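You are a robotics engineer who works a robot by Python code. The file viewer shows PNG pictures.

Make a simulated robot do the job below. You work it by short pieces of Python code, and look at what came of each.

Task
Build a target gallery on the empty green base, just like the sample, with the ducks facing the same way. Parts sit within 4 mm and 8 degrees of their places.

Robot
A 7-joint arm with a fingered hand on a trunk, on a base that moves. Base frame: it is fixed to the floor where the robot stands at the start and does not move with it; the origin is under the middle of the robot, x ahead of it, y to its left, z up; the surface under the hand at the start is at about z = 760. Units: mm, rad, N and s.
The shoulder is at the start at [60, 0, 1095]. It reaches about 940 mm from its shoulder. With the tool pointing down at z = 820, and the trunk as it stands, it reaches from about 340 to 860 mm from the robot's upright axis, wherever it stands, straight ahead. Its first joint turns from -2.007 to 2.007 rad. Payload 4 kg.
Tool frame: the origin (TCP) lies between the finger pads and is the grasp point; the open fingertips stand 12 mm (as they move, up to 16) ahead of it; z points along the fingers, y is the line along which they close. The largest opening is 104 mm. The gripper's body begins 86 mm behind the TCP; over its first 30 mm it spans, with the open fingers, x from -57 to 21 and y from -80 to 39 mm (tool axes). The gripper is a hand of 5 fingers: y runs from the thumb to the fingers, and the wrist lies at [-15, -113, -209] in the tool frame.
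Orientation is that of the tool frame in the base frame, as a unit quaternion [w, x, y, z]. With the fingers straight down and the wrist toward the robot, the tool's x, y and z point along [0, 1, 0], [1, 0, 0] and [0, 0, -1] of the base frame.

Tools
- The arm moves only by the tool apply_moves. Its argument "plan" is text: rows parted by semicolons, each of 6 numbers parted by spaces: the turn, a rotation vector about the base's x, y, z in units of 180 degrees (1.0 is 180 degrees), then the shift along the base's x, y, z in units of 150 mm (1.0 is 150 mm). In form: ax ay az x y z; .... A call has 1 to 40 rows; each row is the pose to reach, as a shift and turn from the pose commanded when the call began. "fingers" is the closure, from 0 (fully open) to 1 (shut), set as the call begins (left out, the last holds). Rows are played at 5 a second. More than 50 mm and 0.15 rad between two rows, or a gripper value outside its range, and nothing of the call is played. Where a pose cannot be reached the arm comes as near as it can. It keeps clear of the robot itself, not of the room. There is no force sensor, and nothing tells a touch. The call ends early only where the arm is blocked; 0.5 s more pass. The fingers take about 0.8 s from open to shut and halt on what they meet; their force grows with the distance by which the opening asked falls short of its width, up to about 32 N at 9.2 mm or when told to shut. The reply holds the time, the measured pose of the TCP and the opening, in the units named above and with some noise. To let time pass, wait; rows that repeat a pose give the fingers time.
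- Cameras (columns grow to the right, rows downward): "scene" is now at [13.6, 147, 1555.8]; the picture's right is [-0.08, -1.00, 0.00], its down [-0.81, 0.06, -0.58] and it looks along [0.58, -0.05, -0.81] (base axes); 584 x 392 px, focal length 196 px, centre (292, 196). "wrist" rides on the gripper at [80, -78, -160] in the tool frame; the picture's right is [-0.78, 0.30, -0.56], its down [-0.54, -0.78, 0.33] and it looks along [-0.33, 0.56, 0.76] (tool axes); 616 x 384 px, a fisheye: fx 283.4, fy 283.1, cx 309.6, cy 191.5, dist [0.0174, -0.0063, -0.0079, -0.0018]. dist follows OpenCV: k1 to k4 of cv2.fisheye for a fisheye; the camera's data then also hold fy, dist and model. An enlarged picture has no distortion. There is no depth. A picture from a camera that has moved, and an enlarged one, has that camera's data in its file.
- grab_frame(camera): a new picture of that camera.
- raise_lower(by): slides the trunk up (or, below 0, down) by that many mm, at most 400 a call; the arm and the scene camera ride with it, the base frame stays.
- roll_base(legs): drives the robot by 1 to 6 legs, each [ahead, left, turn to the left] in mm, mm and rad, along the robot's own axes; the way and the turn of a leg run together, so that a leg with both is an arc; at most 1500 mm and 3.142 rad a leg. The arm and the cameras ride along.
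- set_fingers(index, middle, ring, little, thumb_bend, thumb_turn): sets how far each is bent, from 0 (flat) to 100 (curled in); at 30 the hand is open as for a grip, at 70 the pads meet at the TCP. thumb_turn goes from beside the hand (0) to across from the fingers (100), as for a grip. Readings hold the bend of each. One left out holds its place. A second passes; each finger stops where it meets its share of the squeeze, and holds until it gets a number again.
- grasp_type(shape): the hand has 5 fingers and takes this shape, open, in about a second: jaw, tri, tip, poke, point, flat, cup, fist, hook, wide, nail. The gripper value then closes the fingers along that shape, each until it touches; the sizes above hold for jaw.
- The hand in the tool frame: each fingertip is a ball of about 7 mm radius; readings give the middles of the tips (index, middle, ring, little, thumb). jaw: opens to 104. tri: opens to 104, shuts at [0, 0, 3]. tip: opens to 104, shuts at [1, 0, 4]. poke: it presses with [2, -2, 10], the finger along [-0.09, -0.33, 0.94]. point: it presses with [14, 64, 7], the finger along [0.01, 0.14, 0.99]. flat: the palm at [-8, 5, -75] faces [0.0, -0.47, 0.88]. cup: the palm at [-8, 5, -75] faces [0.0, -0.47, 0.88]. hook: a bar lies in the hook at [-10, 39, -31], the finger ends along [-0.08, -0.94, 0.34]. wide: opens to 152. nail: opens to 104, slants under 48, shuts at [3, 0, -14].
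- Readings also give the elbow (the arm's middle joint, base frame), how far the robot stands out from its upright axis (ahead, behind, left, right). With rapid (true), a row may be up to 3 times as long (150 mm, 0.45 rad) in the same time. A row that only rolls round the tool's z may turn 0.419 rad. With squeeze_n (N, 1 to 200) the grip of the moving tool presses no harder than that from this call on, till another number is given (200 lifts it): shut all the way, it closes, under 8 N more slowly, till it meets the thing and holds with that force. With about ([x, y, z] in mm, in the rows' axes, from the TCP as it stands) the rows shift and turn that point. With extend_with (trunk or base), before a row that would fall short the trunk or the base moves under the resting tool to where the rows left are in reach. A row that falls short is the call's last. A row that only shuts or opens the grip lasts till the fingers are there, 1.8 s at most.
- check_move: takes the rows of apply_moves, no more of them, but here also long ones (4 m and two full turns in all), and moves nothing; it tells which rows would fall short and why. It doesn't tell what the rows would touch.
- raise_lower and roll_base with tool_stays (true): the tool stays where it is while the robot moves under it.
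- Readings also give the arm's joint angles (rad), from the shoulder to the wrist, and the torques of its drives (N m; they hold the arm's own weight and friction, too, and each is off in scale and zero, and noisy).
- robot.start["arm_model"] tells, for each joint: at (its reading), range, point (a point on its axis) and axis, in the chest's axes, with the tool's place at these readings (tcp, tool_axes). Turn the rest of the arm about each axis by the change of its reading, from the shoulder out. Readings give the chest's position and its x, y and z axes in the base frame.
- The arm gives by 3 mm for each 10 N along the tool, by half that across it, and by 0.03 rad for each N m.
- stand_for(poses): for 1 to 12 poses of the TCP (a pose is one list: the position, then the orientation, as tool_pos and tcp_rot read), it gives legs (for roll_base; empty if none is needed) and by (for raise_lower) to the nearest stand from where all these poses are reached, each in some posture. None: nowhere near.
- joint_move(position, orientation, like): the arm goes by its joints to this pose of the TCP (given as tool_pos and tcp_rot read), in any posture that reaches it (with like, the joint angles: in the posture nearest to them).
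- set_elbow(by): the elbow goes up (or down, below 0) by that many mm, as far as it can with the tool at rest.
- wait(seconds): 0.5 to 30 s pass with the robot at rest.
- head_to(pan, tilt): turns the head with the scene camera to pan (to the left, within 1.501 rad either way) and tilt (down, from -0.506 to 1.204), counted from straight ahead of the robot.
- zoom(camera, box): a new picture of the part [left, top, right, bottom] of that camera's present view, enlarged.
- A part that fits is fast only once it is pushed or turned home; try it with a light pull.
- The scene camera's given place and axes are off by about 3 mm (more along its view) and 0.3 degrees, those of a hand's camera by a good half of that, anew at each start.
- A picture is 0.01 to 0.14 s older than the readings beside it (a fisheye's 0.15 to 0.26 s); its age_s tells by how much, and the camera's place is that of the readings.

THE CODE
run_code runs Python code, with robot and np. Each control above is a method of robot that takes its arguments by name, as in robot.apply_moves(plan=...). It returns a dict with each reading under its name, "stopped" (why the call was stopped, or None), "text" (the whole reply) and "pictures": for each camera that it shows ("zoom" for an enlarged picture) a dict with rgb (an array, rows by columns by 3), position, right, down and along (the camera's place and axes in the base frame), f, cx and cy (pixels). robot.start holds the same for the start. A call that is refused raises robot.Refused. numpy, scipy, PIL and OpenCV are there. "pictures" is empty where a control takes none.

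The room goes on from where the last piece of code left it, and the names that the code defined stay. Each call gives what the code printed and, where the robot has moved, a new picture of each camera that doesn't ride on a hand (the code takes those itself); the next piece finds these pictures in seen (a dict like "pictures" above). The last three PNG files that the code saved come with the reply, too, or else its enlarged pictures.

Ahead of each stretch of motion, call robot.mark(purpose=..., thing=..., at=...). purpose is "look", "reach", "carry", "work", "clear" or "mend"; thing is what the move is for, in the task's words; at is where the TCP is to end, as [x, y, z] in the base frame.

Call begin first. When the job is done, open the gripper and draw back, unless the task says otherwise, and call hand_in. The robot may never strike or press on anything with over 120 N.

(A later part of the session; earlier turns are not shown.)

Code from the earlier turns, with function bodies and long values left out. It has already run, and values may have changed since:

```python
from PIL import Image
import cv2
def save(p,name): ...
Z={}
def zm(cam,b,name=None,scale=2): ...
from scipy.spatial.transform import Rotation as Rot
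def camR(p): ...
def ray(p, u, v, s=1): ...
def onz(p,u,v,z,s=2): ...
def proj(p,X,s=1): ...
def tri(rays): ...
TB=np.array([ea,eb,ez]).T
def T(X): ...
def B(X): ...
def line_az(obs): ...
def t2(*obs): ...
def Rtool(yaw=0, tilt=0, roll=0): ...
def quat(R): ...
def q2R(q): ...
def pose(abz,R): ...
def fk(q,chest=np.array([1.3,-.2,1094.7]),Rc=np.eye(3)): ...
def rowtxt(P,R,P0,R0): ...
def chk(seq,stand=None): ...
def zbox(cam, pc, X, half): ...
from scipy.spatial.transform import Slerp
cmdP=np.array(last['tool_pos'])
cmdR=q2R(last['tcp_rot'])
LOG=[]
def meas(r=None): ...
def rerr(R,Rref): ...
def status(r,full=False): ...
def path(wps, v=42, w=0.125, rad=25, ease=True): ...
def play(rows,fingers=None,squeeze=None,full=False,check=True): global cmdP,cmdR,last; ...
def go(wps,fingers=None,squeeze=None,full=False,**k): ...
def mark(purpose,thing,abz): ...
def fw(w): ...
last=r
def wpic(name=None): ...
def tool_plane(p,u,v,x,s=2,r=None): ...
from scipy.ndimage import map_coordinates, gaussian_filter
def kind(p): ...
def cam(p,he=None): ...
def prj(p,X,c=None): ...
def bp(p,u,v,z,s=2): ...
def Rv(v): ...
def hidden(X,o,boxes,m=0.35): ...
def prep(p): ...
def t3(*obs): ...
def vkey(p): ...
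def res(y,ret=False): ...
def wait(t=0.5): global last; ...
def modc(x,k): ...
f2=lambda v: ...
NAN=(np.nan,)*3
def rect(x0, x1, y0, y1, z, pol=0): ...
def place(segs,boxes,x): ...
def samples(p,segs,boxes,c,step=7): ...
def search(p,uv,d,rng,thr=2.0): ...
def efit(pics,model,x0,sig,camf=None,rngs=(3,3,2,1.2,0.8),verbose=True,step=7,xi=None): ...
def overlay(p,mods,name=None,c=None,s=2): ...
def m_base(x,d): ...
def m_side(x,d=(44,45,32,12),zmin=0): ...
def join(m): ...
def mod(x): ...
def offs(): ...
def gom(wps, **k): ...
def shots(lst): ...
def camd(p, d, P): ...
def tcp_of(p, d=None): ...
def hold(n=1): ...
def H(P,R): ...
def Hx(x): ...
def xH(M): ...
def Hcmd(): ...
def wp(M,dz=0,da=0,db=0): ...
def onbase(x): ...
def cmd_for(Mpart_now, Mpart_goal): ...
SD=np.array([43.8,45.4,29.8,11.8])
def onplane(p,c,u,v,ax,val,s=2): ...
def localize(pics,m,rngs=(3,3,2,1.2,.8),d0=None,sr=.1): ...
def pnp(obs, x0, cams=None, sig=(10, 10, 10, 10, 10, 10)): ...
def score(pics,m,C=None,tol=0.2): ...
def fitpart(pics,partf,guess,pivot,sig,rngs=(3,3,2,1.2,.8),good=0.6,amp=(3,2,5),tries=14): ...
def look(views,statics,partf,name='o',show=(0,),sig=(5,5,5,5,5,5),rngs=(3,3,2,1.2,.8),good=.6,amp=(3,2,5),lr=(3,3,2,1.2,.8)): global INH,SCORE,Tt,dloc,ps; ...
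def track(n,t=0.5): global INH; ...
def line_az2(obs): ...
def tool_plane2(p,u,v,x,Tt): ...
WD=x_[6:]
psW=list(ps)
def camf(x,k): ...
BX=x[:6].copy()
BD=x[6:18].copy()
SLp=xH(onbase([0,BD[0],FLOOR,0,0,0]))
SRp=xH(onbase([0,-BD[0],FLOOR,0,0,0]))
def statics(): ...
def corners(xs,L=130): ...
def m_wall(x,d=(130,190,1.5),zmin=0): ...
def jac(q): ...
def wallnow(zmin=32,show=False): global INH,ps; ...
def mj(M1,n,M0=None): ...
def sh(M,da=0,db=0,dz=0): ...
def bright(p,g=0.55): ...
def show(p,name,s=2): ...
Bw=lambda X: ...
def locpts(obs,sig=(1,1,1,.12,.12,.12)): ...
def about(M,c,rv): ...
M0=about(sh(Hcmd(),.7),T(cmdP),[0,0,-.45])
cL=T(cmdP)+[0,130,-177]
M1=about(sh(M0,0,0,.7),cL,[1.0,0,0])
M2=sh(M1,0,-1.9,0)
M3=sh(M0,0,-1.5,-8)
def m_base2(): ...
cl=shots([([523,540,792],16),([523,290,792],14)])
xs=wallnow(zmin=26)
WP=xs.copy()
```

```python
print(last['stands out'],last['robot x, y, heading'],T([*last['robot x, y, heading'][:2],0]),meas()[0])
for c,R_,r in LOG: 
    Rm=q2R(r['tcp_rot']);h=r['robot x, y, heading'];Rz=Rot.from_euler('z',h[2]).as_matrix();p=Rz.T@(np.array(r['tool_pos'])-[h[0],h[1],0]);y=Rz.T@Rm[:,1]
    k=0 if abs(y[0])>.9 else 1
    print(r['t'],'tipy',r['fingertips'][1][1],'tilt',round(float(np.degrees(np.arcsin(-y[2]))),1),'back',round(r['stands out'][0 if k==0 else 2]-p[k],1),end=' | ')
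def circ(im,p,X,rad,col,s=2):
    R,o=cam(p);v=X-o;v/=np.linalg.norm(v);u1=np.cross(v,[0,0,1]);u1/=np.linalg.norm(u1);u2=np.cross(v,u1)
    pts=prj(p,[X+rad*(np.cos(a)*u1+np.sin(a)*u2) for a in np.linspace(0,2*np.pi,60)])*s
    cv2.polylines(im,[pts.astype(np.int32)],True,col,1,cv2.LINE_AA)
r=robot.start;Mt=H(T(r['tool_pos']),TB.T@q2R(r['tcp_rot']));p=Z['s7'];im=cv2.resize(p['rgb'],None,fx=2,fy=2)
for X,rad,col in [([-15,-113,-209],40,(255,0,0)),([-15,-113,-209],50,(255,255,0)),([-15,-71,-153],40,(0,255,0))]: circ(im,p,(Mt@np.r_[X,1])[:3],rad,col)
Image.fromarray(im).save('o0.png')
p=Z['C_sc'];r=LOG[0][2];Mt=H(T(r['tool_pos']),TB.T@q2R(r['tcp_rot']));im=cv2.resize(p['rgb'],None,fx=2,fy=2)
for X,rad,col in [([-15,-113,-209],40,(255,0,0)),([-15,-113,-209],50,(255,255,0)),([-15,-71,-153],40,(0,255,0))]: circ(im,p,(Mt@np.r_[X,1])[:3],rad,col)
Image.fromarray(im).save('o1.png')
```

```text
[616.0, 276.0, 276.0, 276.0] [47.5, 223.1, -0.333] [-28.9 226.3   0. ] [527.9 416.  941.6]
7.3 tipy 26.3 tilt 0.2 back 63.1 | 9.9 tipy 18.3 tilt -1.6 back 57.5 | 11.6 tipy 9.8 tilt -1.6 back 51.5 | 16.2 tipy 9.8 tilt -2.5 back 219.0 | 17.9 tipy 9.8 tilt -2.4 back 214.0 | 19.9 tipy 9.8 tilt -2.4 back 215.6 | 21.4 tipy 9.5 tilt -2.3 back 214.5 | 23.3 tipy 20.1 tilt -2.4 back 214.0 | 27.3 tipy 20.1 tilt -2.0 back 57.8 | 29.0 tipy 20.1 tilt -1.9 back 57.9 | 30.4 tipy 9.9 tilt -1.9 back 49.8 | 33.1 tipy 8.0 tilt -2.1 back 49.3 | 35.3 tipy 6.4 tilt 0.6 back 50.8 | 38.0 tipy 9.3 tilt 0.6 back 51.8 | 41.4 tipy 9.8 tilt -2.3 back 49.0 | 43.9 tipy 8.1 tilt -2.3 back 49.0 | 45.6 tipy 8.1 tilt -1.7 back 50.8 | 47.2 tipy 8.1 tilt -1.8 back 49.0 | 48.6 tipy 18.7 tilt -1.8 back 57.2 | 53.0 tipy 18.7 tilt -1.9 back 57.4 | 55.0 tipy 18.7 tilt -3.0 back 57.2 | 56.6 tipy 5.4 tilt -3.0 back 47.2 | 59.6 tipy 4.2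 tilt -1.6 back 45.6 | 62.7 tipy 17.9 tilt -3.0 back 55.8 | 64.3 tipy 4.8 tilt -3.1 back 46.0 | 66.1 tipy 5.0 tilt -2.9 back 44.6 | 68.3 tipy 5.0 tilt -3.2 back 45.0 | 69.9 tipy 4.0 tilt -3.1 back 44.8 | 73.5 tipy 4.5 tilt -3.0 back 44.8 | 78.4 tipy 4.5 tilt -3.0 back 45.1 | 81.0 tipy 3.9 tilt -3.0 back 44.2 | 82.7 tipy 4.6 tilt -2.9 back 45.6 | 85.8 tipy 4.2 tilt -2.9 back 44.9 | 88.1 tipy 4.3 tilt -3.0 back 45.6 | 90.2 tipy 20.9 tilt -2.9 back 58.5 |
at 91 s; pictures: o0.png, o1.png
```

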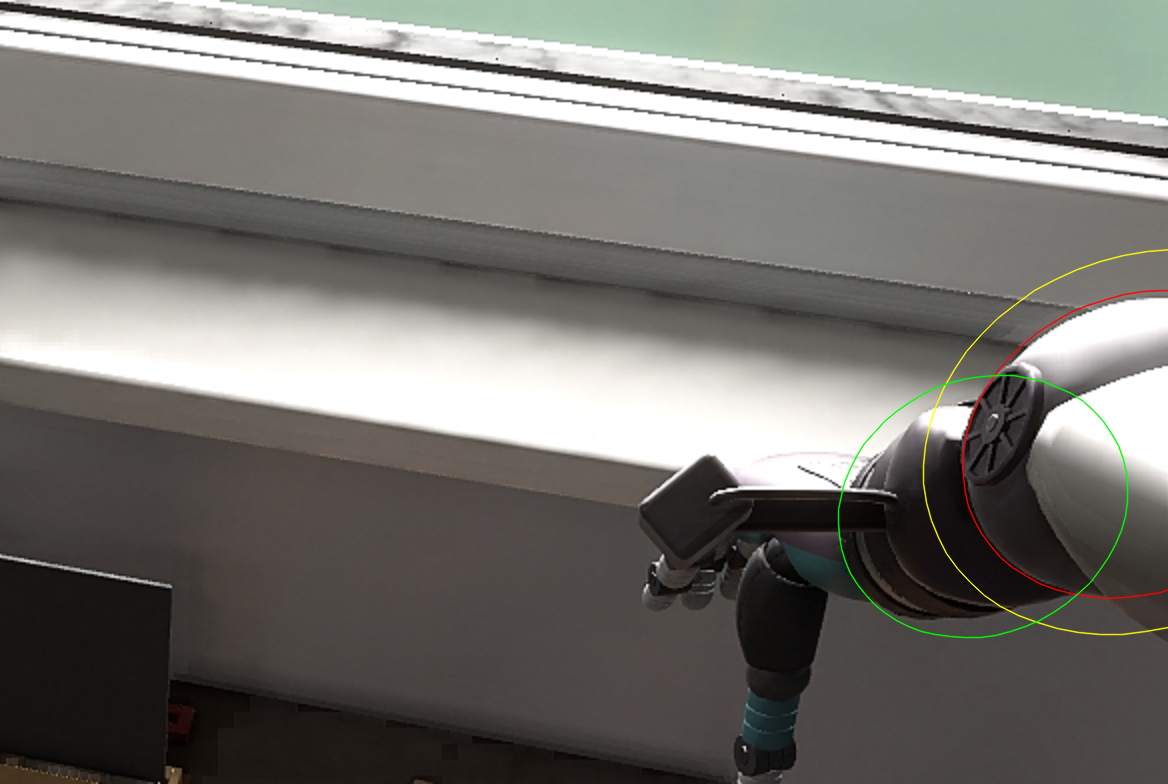

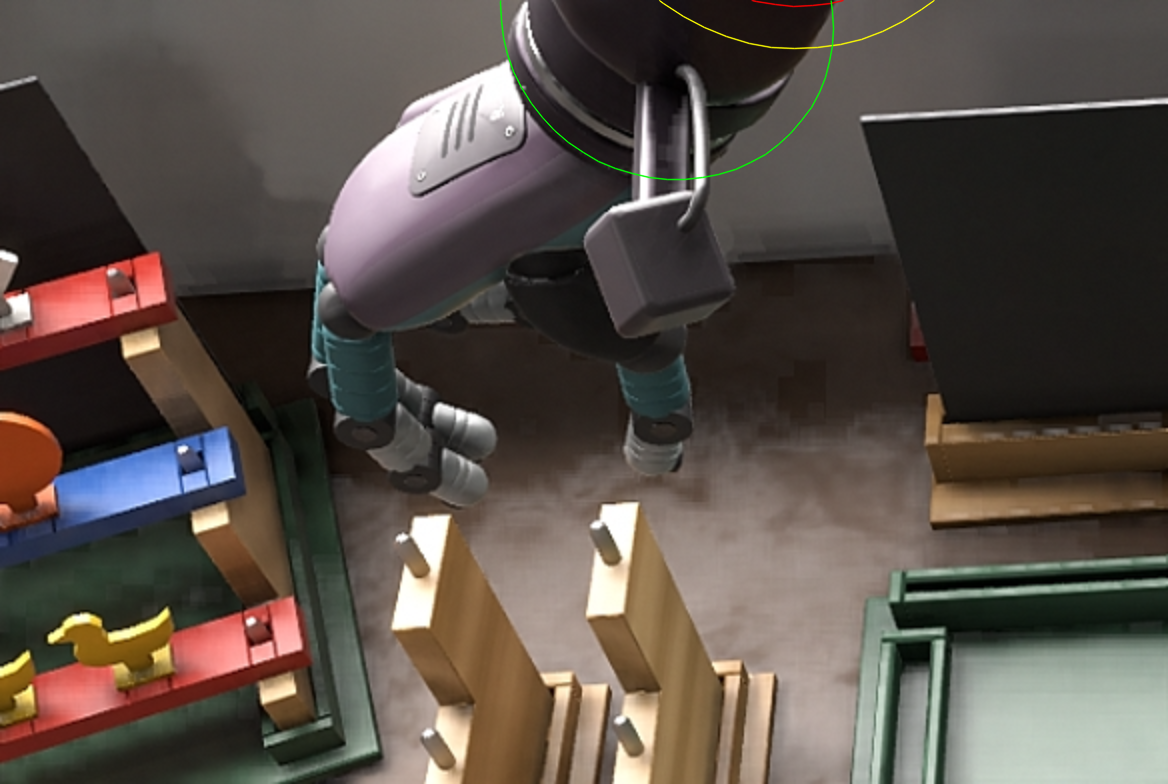

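```python
def handsph(yi=20,yt=-20,ym=None,xi=8):
    back=lambda y:np.interp(y,[4,10,20,26,40,59],[47,52,59,63,69.5,75])
    S=[]
    def chain(pts):
        for (p,r),(q,s) in zip(pts[:-1],pts[1:]):
            for t in (0,.33,.66): S.append(np.r_[np.array(p)*(1-t)+np.array(q)*t,r*(1-t)+s*t])
        S.append(np.r_[pts[-1][0],pts[-1][1]])
    bi=back(yi)-9.5
    chain([((xi,yi,4),7),((xi+1,min(yi+14,bi-8+max(0,yi-30)*.2),-9),8),((8,bi-9,-33),9),((9,26,-88),12)])
    if ym is None: chain([((-9,-6,-52),7),((-9,12,-28),8),((-9,32,-30),9),((-9,28,-90),12)])
    else: chain([((-9,ym,4),7),((-9,min(ym+19,back(ym)-9),-6),8),((-9,back(ym)-9,-30),9),((-9,28,-90),12)])
    chain([((-25,-6,-58),7),((-27,8,-32),8),((-27,30,-34),9),((-28,26,-88),12)])
    chain([((-36,-7,-64),7),((-42,6,-42),8),((-46,24,-44),9),((-46,22,-85),12)])
    chain([((0,yt,3),7),((0,yt-9,-17),9),((0,-34+.35*(yt+20),-50),12),((0,-28,-85),17)])
    for x_ in (3,-17,-38):
        for y_,z_ in ((12,-95),(-15,-112),(-40,-125)): S.append([x_,y_,z_,20])
    S+=[[-15,-60,-140,38],[-15,-85,-172,38],[-15,-113,-209,43],[86,-88,-174,29],[50,-88,-174,12]]
    return np.array(S,float)
ENV={'table':([320,-300,700],[714,1100,760.5]),'room':([723,-900,0],[900,1500,1032]),'sill':([663,-900,1005],[900,1500,1033]),
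 'wall':([524,285,770],[530.5,546,960]),'holderblock':([587,267,760],[614.5,544,789.5]),'holderplate':([569,265,760],[631.5,546,765.5]),
 'sideR':([372,282,770],[504,295,845]),'sideRt':([460,282,770],[504,295,889.5]),'sideL':([372,538,770],[504,551,845]),'sideLt':([460,538,770],[504,551,889.5]),
 'pinR':([479,285,889],[485,291,906]),'pinL':([479,541,889],[485,547,906]),
 'rackB':([430,-165,760],[476,225,775]),'rackBt':([450,-165,760],[458,225,828]),'rackF':([355,-170,760],[400,225,775]),'rackFt':([374,-170,760],[382,225,822]),
 'blue':([520,-110,760],[548,178,785]),'stick1':([508,112,760],[645,132,773]),'stick2':([508,-62,760],[645,-42,773])}
for k in ('sideR','sideL'): ENV[k][0][0]=416
def clear(rows,S,skip=(),top=4,dense=3):
    out={};prev=(cmdP,cmdR);seq=[]
    for P_,R_ in rows:
        sl_=Slerp([0,1],Rot.from_matrix(np.array([prev[1],R_])))
        for t in np.arange(1,dense+1)/dense: seq.append((prev[0]*(1-t)+P_*t,sl_(t).as_matrix()))
        prev=(P_,R_)
    for i,(P_,R_) in enumerate(seq):
        X=T(S[:,:3]@R_.T+P_)
        for k,(lo,hi) in ENV.items():
            if k in skip: continue
            d=np.linalg.norm(np.maximum(0,np.maximum(np.array(lo)-X,X-np.array(hi))),axis=1)-S[:,3];j=d.argmin()
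            if k not in out or d[j]<out[k][0]: out[k]=(round(float(d[j]),1),round(i/dense,1),S[j,:3].round().astype(int).tolist())
    o=sorted(out.items(),key=lambda kv:kv[1][0])[:top];print(' clearance',o);return o[0][1][0]
print(T(Rtool(0,0,15)@[-15,-113,-209]),T(Rtool(0,0,-15)@[-15,-113,-209]))
```

```text
[-113.   -68.6  198. ] [-113.    39.6  205.8]
at 91 s; pictures: none, as the robot has not moved
```

```python
Rg=Rtool(1.1,-4,14)
rows=path([(T(cmdP)+[0,0,42],cmdR),([560,300,990],Rtool(1,-4,12))],v=35,rad=14)
print(clear(rows,handsph(20,-21,20),skip=()))
mark('reach','rear red rail',[670,283,772])
play(rows)
last=robot.grasp_type(shape='tip');status(last,True);print(last['stands out'])
W=wpic('wf')
ps=shots([([670,300,770],50),([665,420,770],50),([523,300,790],50),([450,290,800],70),([600,280,780],50)])
show(bright(ps[0]),'k0');show(bright(ps[1]),'k1')
```

```text
clearance [('wall', (9.9, 0.7, [-9, 20, 4])), ('sill', (45.8, 6.7, [-9, 50, -30])), ('pinR', (89.3, 5.7, [0, -21, 3])), ('sideRt', (95.1, 5.7, [0, -21, 3]))]
9.9
t 93.8 pos [560.5 298.5 990.9] off [ 0.5 -1.5  0.9] rot off [-0.15, 0.41, -0.26] w 26.6 stopped None
t 94.7 pos [560.5 298.1 990.4] off [ 0.5 -1.9  0.4] rot off [-0.15, 0.41, -0.26] w 98.9 stopped None
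 tips [[0.5, 58.1, 2.3], [-9.0, -3.6, -44.8], [-24.5, -7.8, -55.2], [-37.3, -8.4, -61.6], [0.6, -58.6, 2.7]] bend [30.0, 91.0, 95.0, 97.0, 34.0, 98.0] 
 q [0.419, 0.464, 0.546, 1.881, -0.405, 0.143, 0.422] tq [0.05, -14.09, 1.38, -6.56, -0.03, -0.86, 0.04] elbow [ 174.5  165.9 1410.5]
[658.0, 276.0, 276.0, 276.0]
at 95 s; pictures: scene, wf.png, k0.png, k1.png
```

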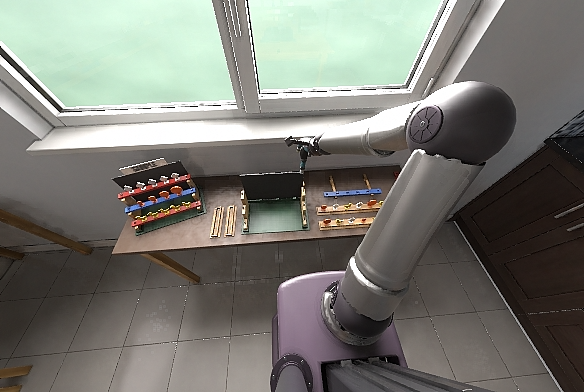

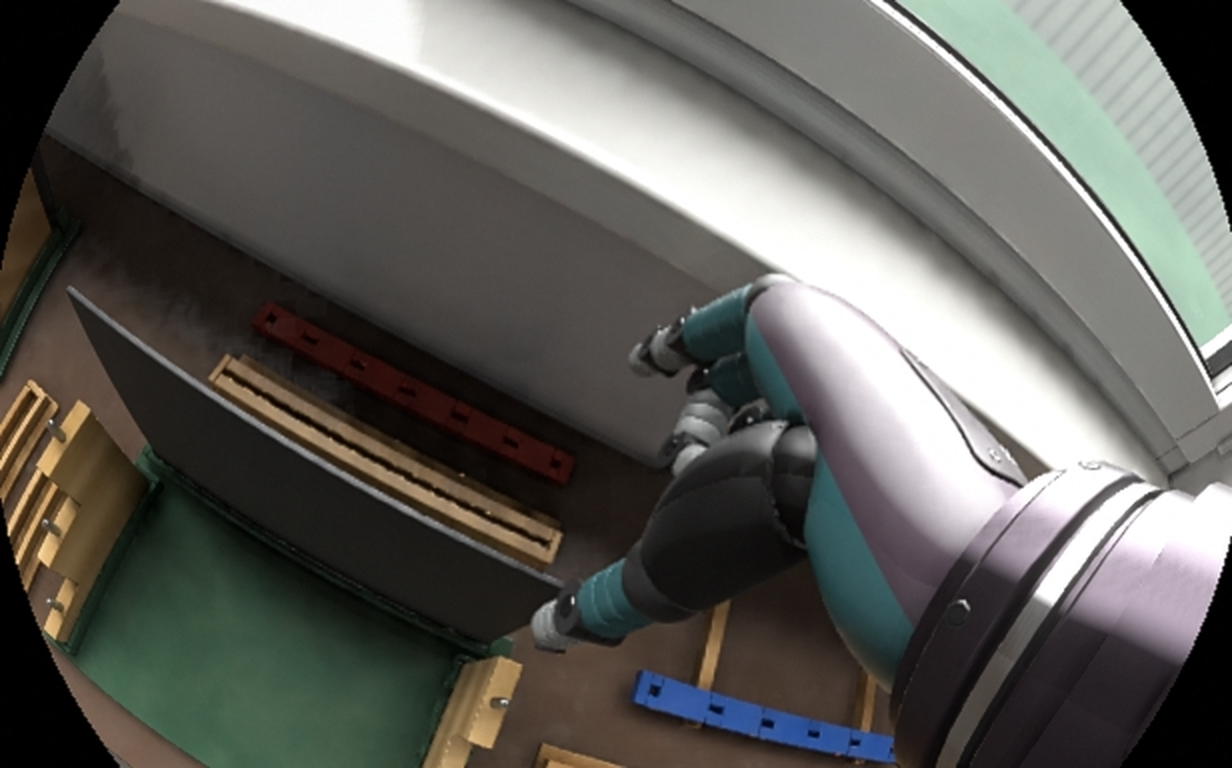

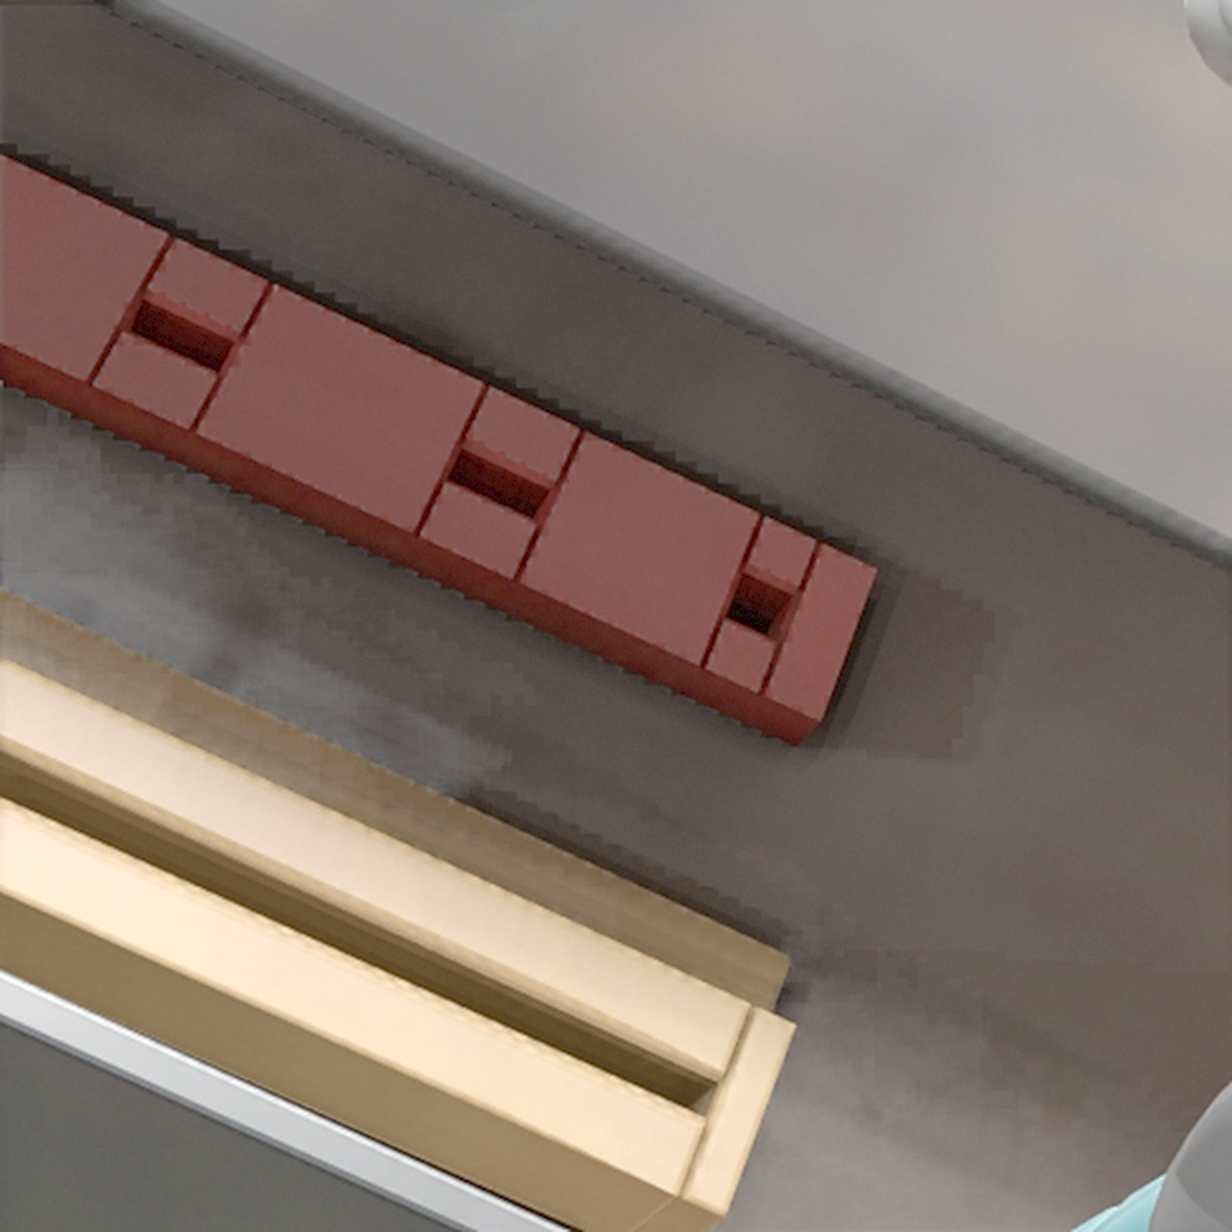

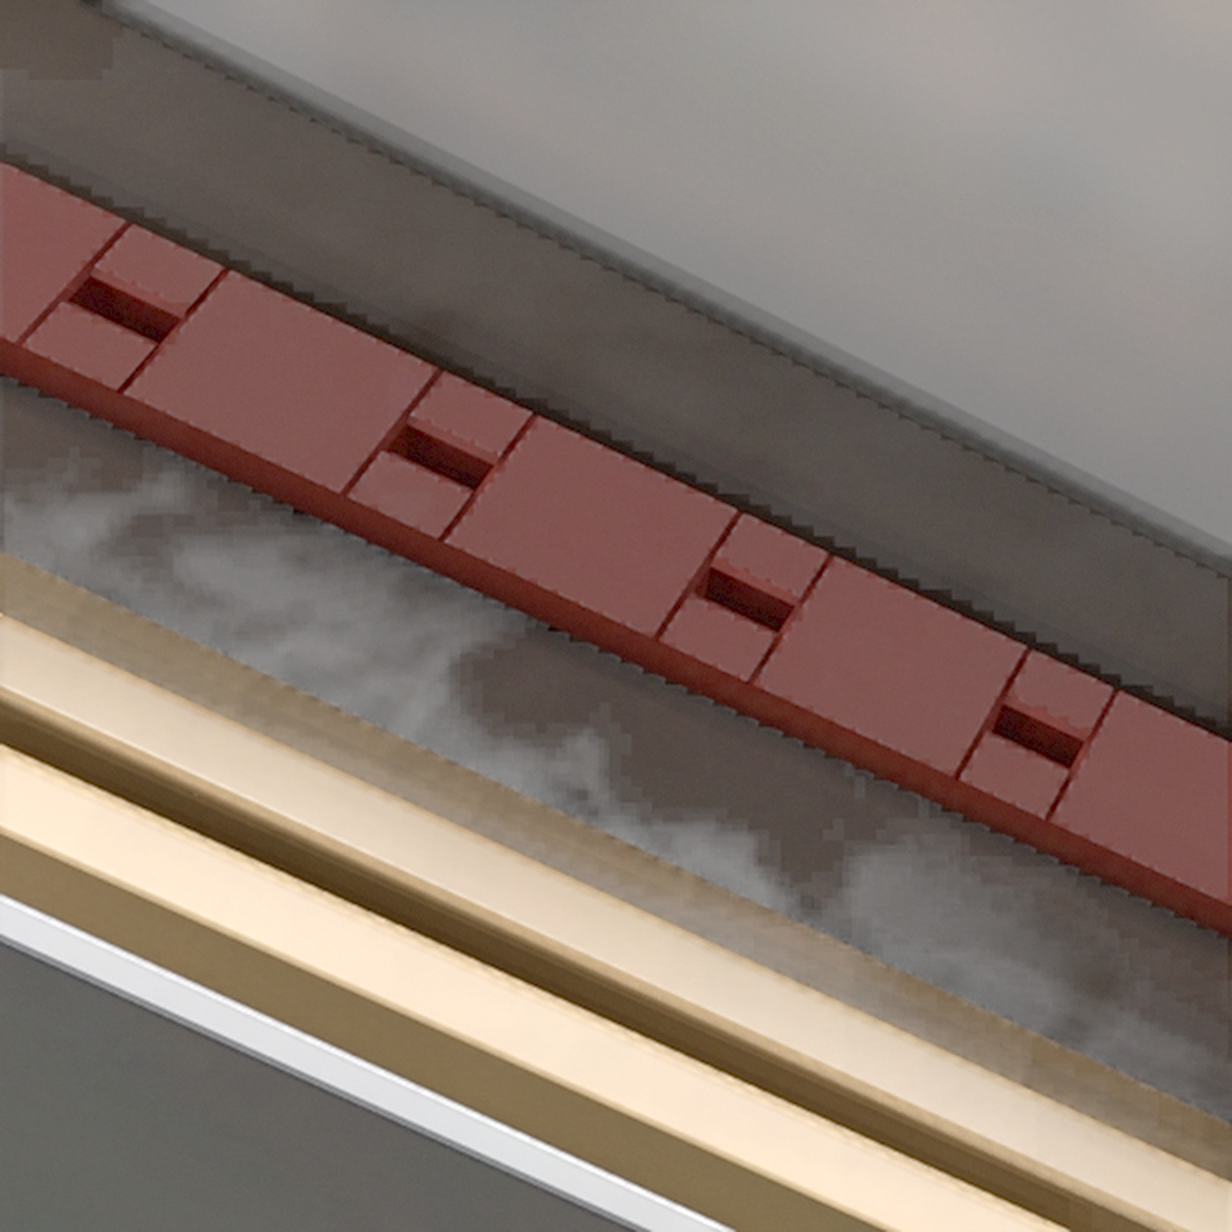

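```python
_samples0=samples
def samples(p,segs,boxes,c,step=7):
    idx,ts,uv,d=_samples0(p,segs,boxes,c,step)
    val=np.linalg.norm(np.nan_to_num(segs[:,2]-segs[:,0],nan=1),axis=1)<1e-6
    d[val[idx],2]=2;return idx,ts,uv,d
def search(p,uv,d,rng,thr=2.0):
    pol=d[:,2];d=d[:,:2]
    g=prep(p);n=np.c_[-d[:,1],d[:,0]];k=np.arange(-rng-3,rng+3.01,0.5);prof=0
    for l in (-2,0,2,-1,1):
        q=uv[:,None]+n[:,None]*k[None,:,None]+d[:,None]*l-0.5
        prof=prof+np.stack([map_coordinates(g[...,c],[q[...,1],q[...,0]],order=1,mode='nearest') for c in range(g.shape[2])],-1)/5
    dp=(prof[:,2:]-prof[:,:-2])[:,4:-4];G=np.linalg.norm(dp,axis=2);kk=k[5:-5]
    G=np.where(np.abs(pol[:,None])==1,np.maximum(0,dp.sum(2)*pol[:,None]/np.sqrt(g.shape[2])),G)
    s=prof.sum(2)/np.sqrt(g.shape[2]);V=np.maximum(0,(s[:,10:]+s[:,:-10])/2-s[:,5:-5])*.6
    G=np.where(pol[:,None]==2,V,G)
    pk=np.zeros_like(G,bool);pk[:,1:-1]=(G[:,1:-1]>=G[:,:-2])&(G[:,1:-1]>=G[:,2:])
    sc=np.where(pk,np.sqrt(G)*np.exp(-0.5*(kk/(0.9*rng))**2),0);j=np.clip(sc.argmax(1),1,len(kk)-2);i=np.arange(len(uv))
    y0,y1,y2=G[i,j-1],G[i,j],G[i,j+1];den=y0-2*y1+y2
    off=kk[j]+0.5*np.clip(np.where(den<-1e-6,0.5*(y0-y2)/np.minimum(den,-1e-6),0),-1,1)
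    return uv+n*off[:,None],n,(y1>thr)&(sc.max(1)>0)
def m_rail(x,d=(142,12,12,44,7,3.5,128,4),n=5,lower=True):
    # origin: middle of the top face, long axis y
    L,w,h,pt,sl_,sw_,py,ph=d;S=rect(-w,w,-L,L,0)
    if lower: S+=rect(-w,w,-L,L,-h)+[((a_,b_,0),(a_,b_,-h),NAN) for a_ in (-w,w) for b_ in (-L,L)]
    for c,hl,hw in [((i-(n-1)/2)*pt,sl_,sw_) for i in range(n)]+[(-py,ph,ph+1.2),(py,ph,ph+1.2)]:
        for y in (c-hl,c+hl):
            for s in (-1,1): p0=(s*(hw+.3),y,-.25);S.append((p0,(s*w,y,-.25),p0))
    return place(S,[((-w,-L,-h),(w,L,0))],x)
ps=shots([([670,300,770],45),([665,420,770],50),([665,520,770],45),([523,300,790],50),([450,290,800],70),([450,540,800],60)])
wallP=m_wall(WP,WD,26)
def statics2():
    b=join([m_base2(),m_side(SLp,SD,15),m_side(SRp,SD,15)]);return b[0],b[1]+wallP[1]
dloc=localize(ps[3:],statics2());P,R=tcp_of(ps[0])
x,sd=efit(ps[:3],lambda x:m_rail(x[:6],x[6:]),[667.7,414,772.5,0,0,1.1,142,12,12,44,7,3.5,128,4],[3,3,1,0,0,1,1,.5,1,.5,1,0,1,1],lambda x,k:camd(ps[k],dloc,P));print(f2(x),f2(sd))
overlay(bright(ps[0]),[m_rail(x[:6],x[6:])],'o0',camd(ps[0],dloc,P));RX=x[:6].copy();RD=x[6:].copy()
W=wpic()
zm('scene',[400,105,450,140],'sr1');zm('wrist',zbox('wrist',W,[720,-440,1032],25),'sr2')
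```

```text
fit n,med mm: [(284, 0.06), (378, 0.06), (421, 0.33)]
 loc corr [-1.01, 0.29, 0.85, 0.22, -0.26, -0.03] true tcp [558.3 298.2 991.4] true-cmd [-1.7 -1.8  1.4] rot [0.09, -0.1, -0.16]
 fit n,med mm: [(272, 0.02), (334, 0.03), (206, 0.03)]
[669.07, 415.58, 772.86, 0.0, 0.0, 1.42, 141.21, 12.09, 9.77, 45.08, 6.99, 3.5, 128.23, 4.28] [0.46, 0.16, 0.87, 0.0, 0.0, 0.01, 0.32, 0.03, 0.07, 0.1, 0.03, 0.0, 0.29, 0.06]
at 95 s; pictures: o0.png, sr1.png, sr2.png
```

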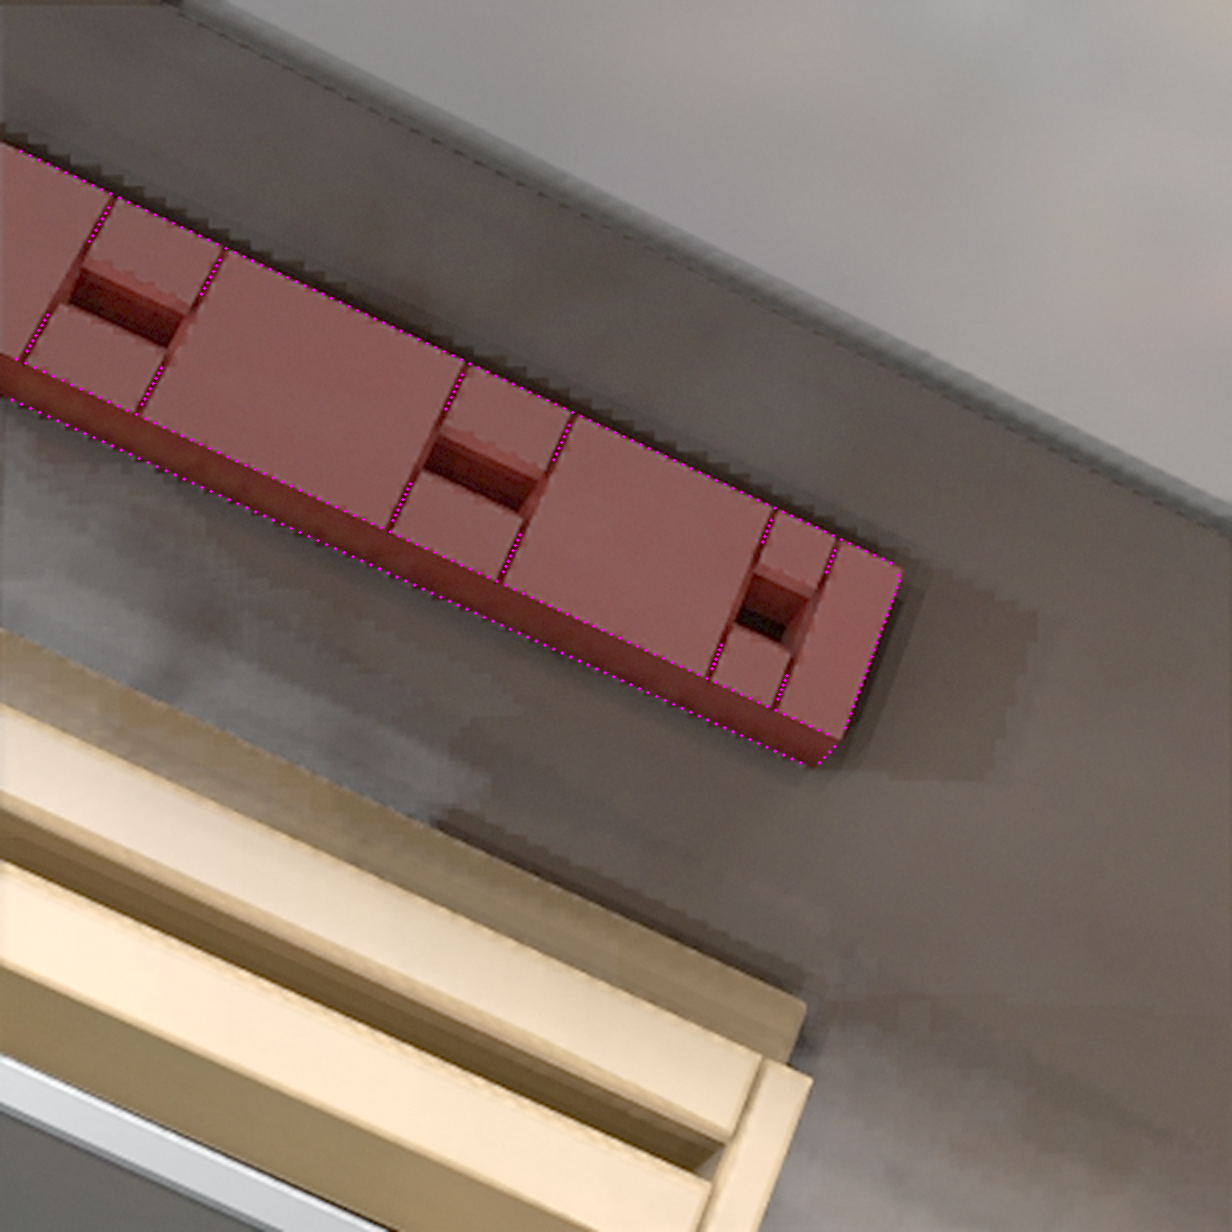

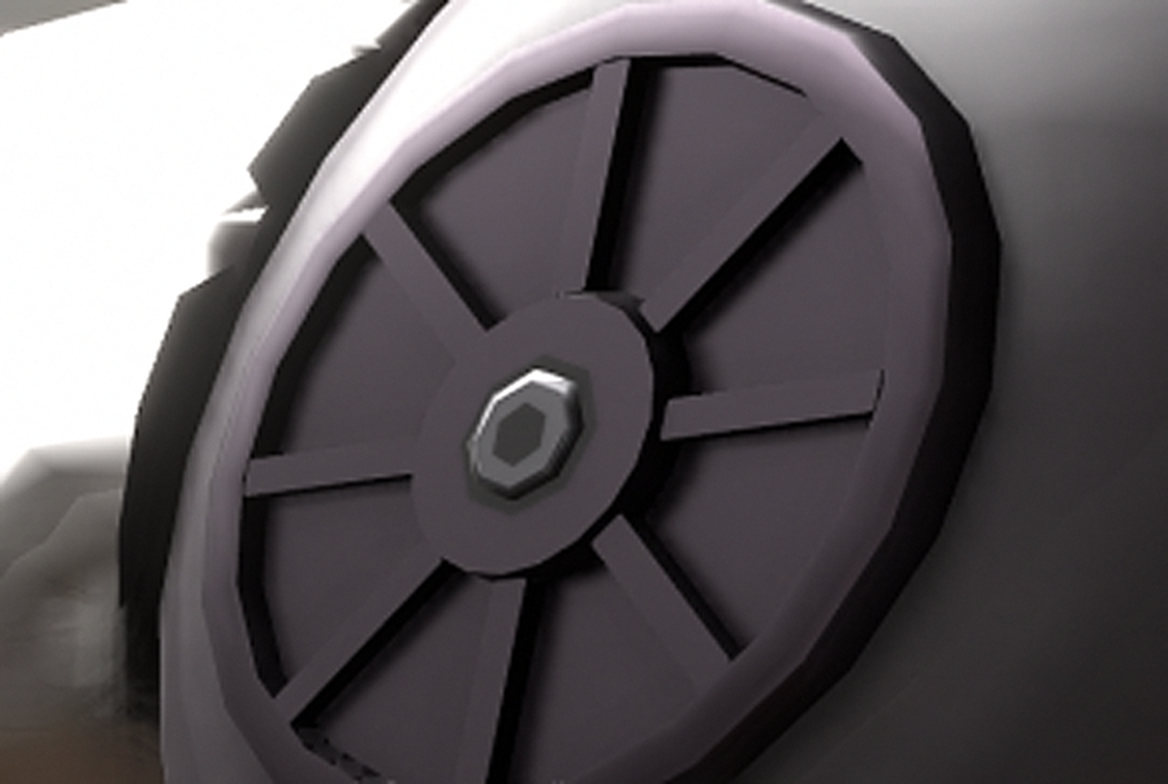

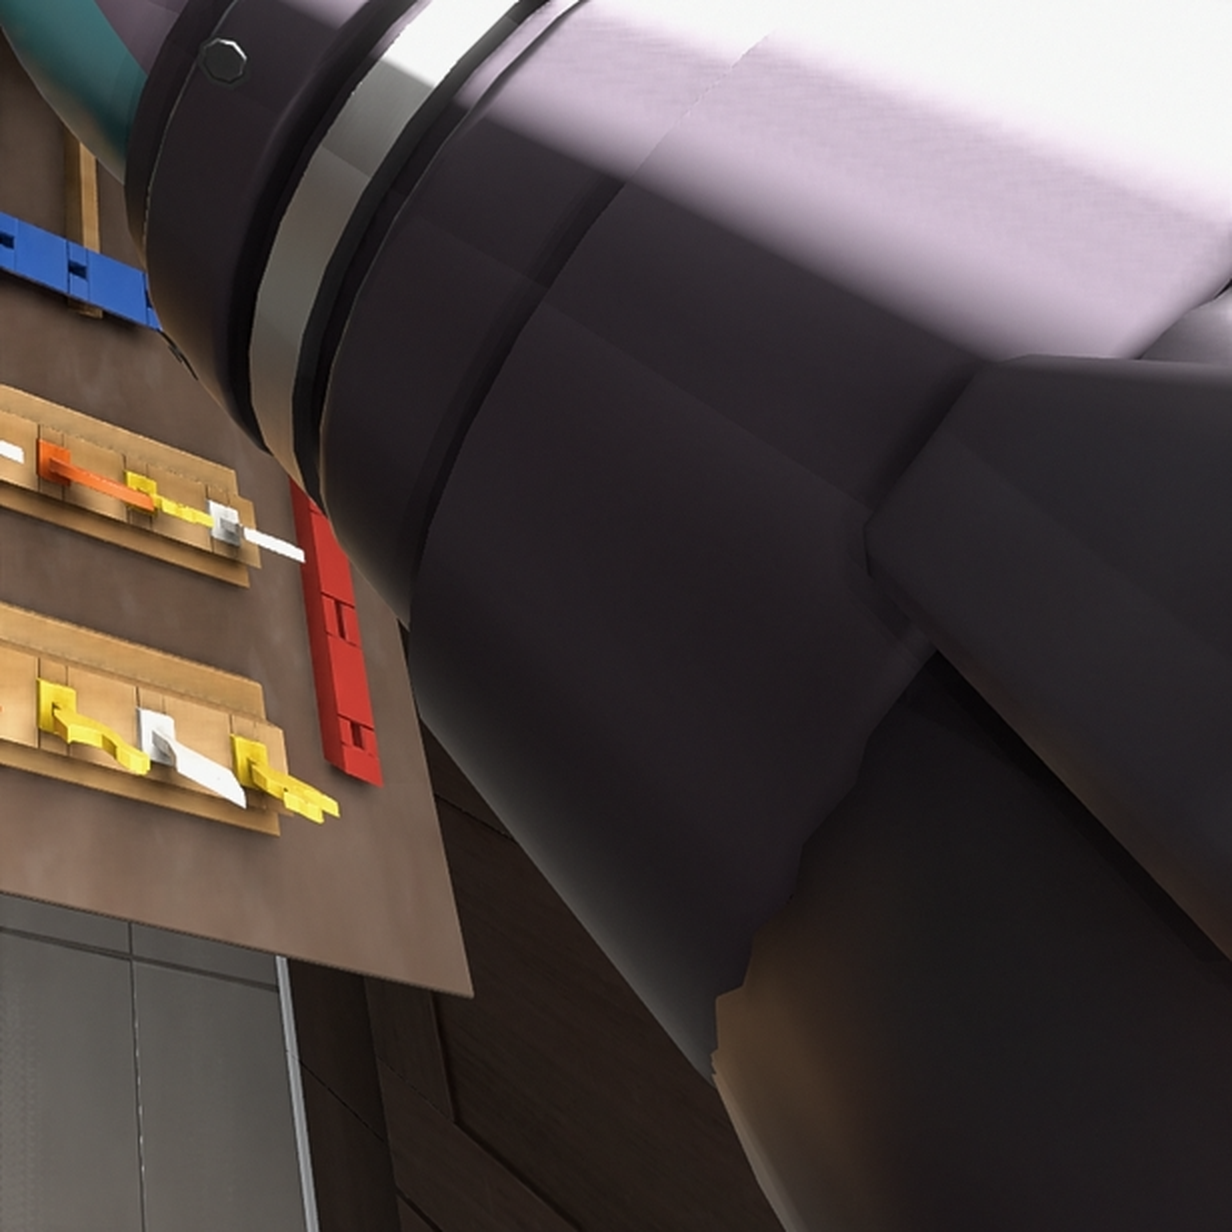

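```python
print('reveal corner',t3(('t4',470,433),('sill2',421,857)),'sill corner',t3(('t4',246,574),('sill2',377,807)))
c=camd(ps[0],dloc,P)
print('table edge',onplane(ps[0],c,165,5,2,762.5),onplane(ps[0],c,1232,538,2,762.5))
p=Z['w1'];print('sill edge along b',bp(p,255,0,1032.2),bp(p,1030,990,1032.2),bp(Z['B_bl'],210,0,1032.2),bp(Z['B_bl'],1232,910,1032.2))
Mr=Hx(RX);g=(Mr@[0,-131,0,1])[:3];print(g)
ENV['table'][1][2]=762
Rg=Rtool(1.4,-3,14)
S=handsph(24,-24,None,.5)
for b_ in (284,):
    rows=path([([612,262,905],Rg),([655,275,835],Rg),([g[0]-.5,b_,800],Rg),([g[0]-.5,b_,773.5],Rg)],v=35,rad=20)
    clear(rows,S,top=6)
print(robot.check_move(plan='; '.join(rowtxt(P_,R_,cmdP,cmdR) for P_,R_ in rows))['text'])
```

```text
reveal corner (array([ 712.2, 1345. , 1034. ]), array([2., 2.])) sill corner (array([ 653.7, 1368.8, 1031.7]), array([0.2, 0.2]))
table edge [715.  385.6 762.5] [716.5 234.  762.5]
sill edge along b [ 658.8  333.  1032.2] [ 662.5   27.2 1032.2] [ 653.5  563.7 1032.2] [ 668.5  201.  1032.2]
[672.3 284.6 772.9]
 clearance [('table', (0.3, 9.7, [0, -24, 3])), ('room', (0.9, 9.7, [8, 43, -33])), ('holderplate', (9.0, 9.7, [0, -27, -4])), ('wall', (11.0, 1.7, [0, -30, -10])), ('holderblock', (14.2, 9.7, [0, -34, -28])), ('sill', (18.2, 4.0, [-9, 28, -90]))]
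every row is in reach
fingertips at the last pose, as now bent (base frame): [[783.0, 29.0, 775.0], [717.0, 28.0, 815.0], [707.0, 12.0, 820.0], [702.0, 0.0, 824.0], [673.0, 64.0, 768.0]]
at 95 s; pictures: scene
```

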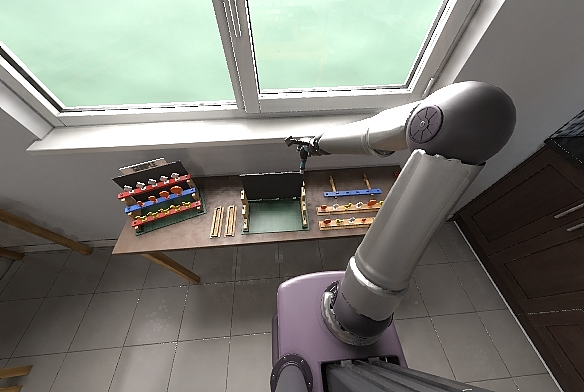

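```python
last=robot.set_fingers(index=48,thumb_bend=70);status(last,True);print(last['stands out'][0]-(meas()[0][0]+28.9))
ft=np.array(last['fingertips']);yi,yt=ft[0,1],ft[4,1];yc=(yi+yt)/2;print(yi,yt)
Rg=Rtool(1.4,-2,14);ENV['room'][0][0]=718
S=handsph(yi,yt,None,.5)
A=g[0]-yc
rows=path([([606,255,905],Rg),([645,268,835],Rg),([A,284,798],Rg)],v=35,rad=20)
clear(rows+[(B([A,284,773.5]),Rg)],S,top=6)
```

```text
t 95.7 pos [560.5 298.1 990.4] off [ 0.5 -1.9  0.4] rot off [-0.15, 0.41, -0.26] w 46.1 stopped None
 tips [[6.5, 50.7, 4.5], [-9.0, -4.1, -47.4], [-24.5, -7.8, -55.2], [-37.3, -8.4, -61.6], [5.9, -9.1, 4.3]] bend [34.0, 93.0, 95.0, 97.0, 74.0, 98.0] 
 q [0.419, 0.464, 0.546, 1.881, -0.405, 0.143, 0.422] tq [-0.04, -14.07, 1.31, -6.55, -0.04, -0.94, 0.03] elbow [ 174.5  165.9 1410.5]
61.62733602126434
50.7 -9.1
 clearance [('wall', (-3.5, 9.7, [86, -88, -174])), ('room', (-0.4, 8.7, [2, 59, -9])), ('table', (1.3, 9.7, [0, -9, 3])), ('holderplate', (5.0, 9.7, [0, -9, 3])), ('holderblock', (7.5, 9.7, [0, -22, -28])), ('sill', (22.4, 3.7, [-9, 28, -90]))]
at 96 s; pictures: scene
```

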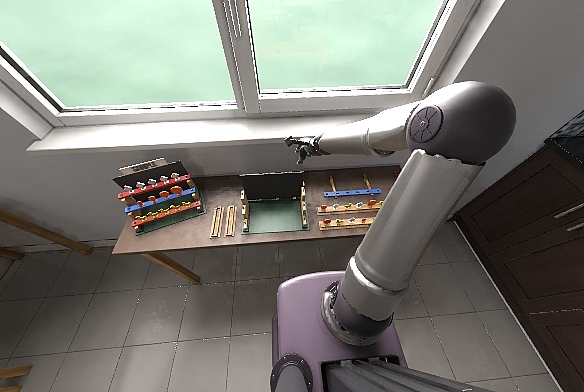

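```python
status(wait(),True);print(last['text'])
W=wpic();zm('wrist',zbox('wrist',W,T(cmdP)+[15,0,10],75),'g1')
```

```text
t 96.2 pos [560.5 298.1 990.4] off [ 0.5 -1.9  0.4] rot off [-0.15, 0.41, -0.26] w 45.9 stopped None
 tips [[7.7, 52.2, 5.1], [-9.0, -4.1, -47.4], [-24.5, -7.8, -55.2], [-37.3, -8.4, -61.6], [5.9, -9.1, 4.3]] bend [34.0, 93.0, 95.0, 97.0, 74.0, 98.0] 
 q [0.419, 0.464, 0.546, 1.881, -0.405, 0.143, 0.422] tq [0.09, -14.04, 1.49, -6.74, -0.03, -0.88, 0.02] elbow [ 174.5  165.9 1410.5]
t: 96.2
tool_pos: [627.5, 96.1, 990.4]
tcp_rot: [-0.035, 0.805, 0.583, 0.102]
grip_width: 45.9
shape: fingers
bend: [34.0, 93.0, 95.0, 97.0, 74.0, 98.0]
fingertips: [[7.7, 52.2, 5.1], [-9.0, -4.1, -47.4], [-24.5, -7.8, -55.2], [-37.3, -8.4, -61.6], [5.9, -9.1, 4.3]]
joint angles: [0.419, 0.464, 0.546, 1.881, -0.405, 0.143, 0.422]
joint torques: [0.09, -14.04, 1.49, -6.74, -0.03, -0.88, 0.02]
elbow: [219.5, 98.9, 1410.5]
trunk travel left (down, up): [-675.0, 315.0]
robot x, y, heading: [47.5, 223.1, -0.333]
stands out: [651.0, 276.0, 276.0, 276.0]
chest position: [48.5, 223.1, 1095.5]
chest axes: [[0.9451, -0.3268, -0.0014], [0.3268, 0.9451, -0.0005], [0.0015, 0.0, 1.0]]
head pan, tilt: [-0.08, 0.948]
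at 96 s; pictures: scene, g1.png
```

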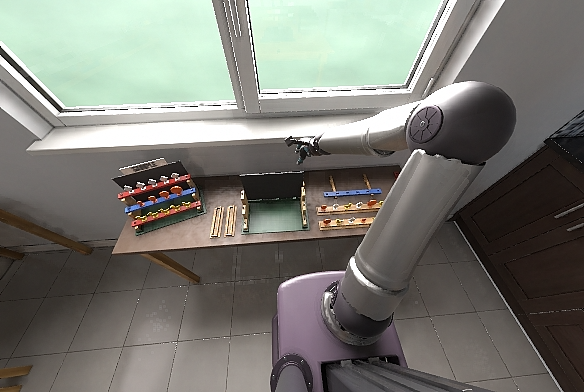

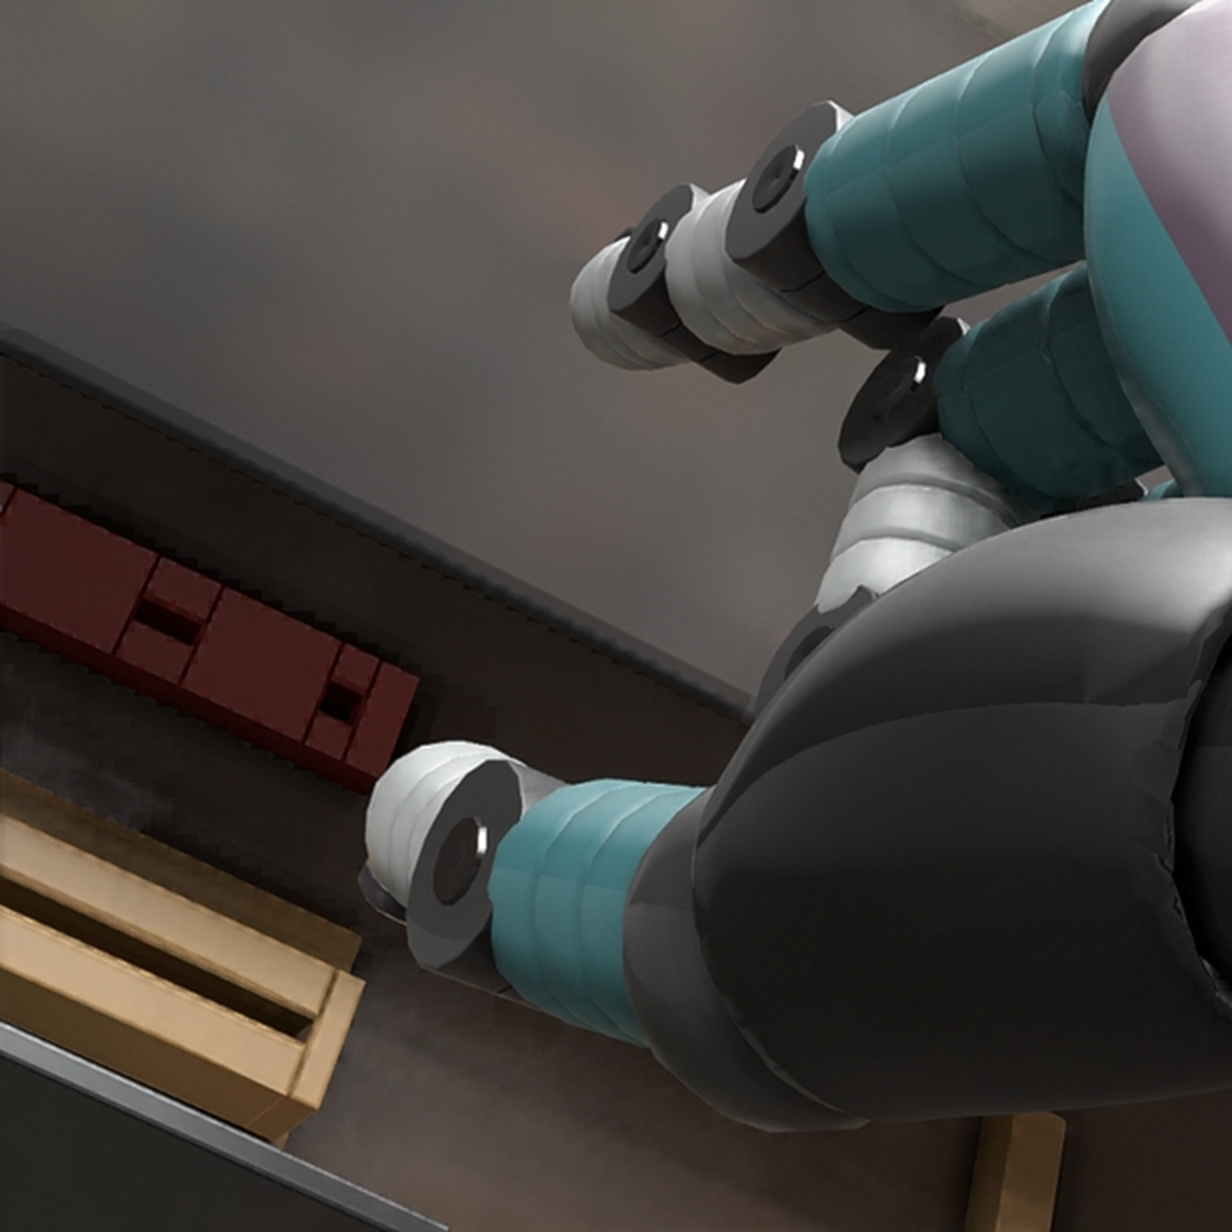

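```python
last=robot.set_fingers(index=49);status(last,True);print(last['stands out'][0]-(meas()[0][0]+28.9))
```

```text
t 97.1 pos [560.5 298.1 990.4] off [ 0.5 -1.9  0.4] rot off [-0.15, 0.41, -0.26] w 43.8 stopped None
 tips [[5.4, 50.9, 5.1], [-9.0, -4.1, -47.4], [-24.5, -7.8, -55.2], [-37.3, -8.4, -61.6], [5.9, -9.1, 4.3]] bend [35.0, 93.0, 95.0, 97.0, 74.0, 98.0] 
 q [0.419, 0.464, 0.546, 1.881, -0.405, 0.143, 0.422] tq [0.02, -13.83, 1.35, -6.64, -0.03, -0.9, 0.03] elbow [ 174.5  165.9 1410.5]
60.62733602126434
at 97 s; pictures: scene
```

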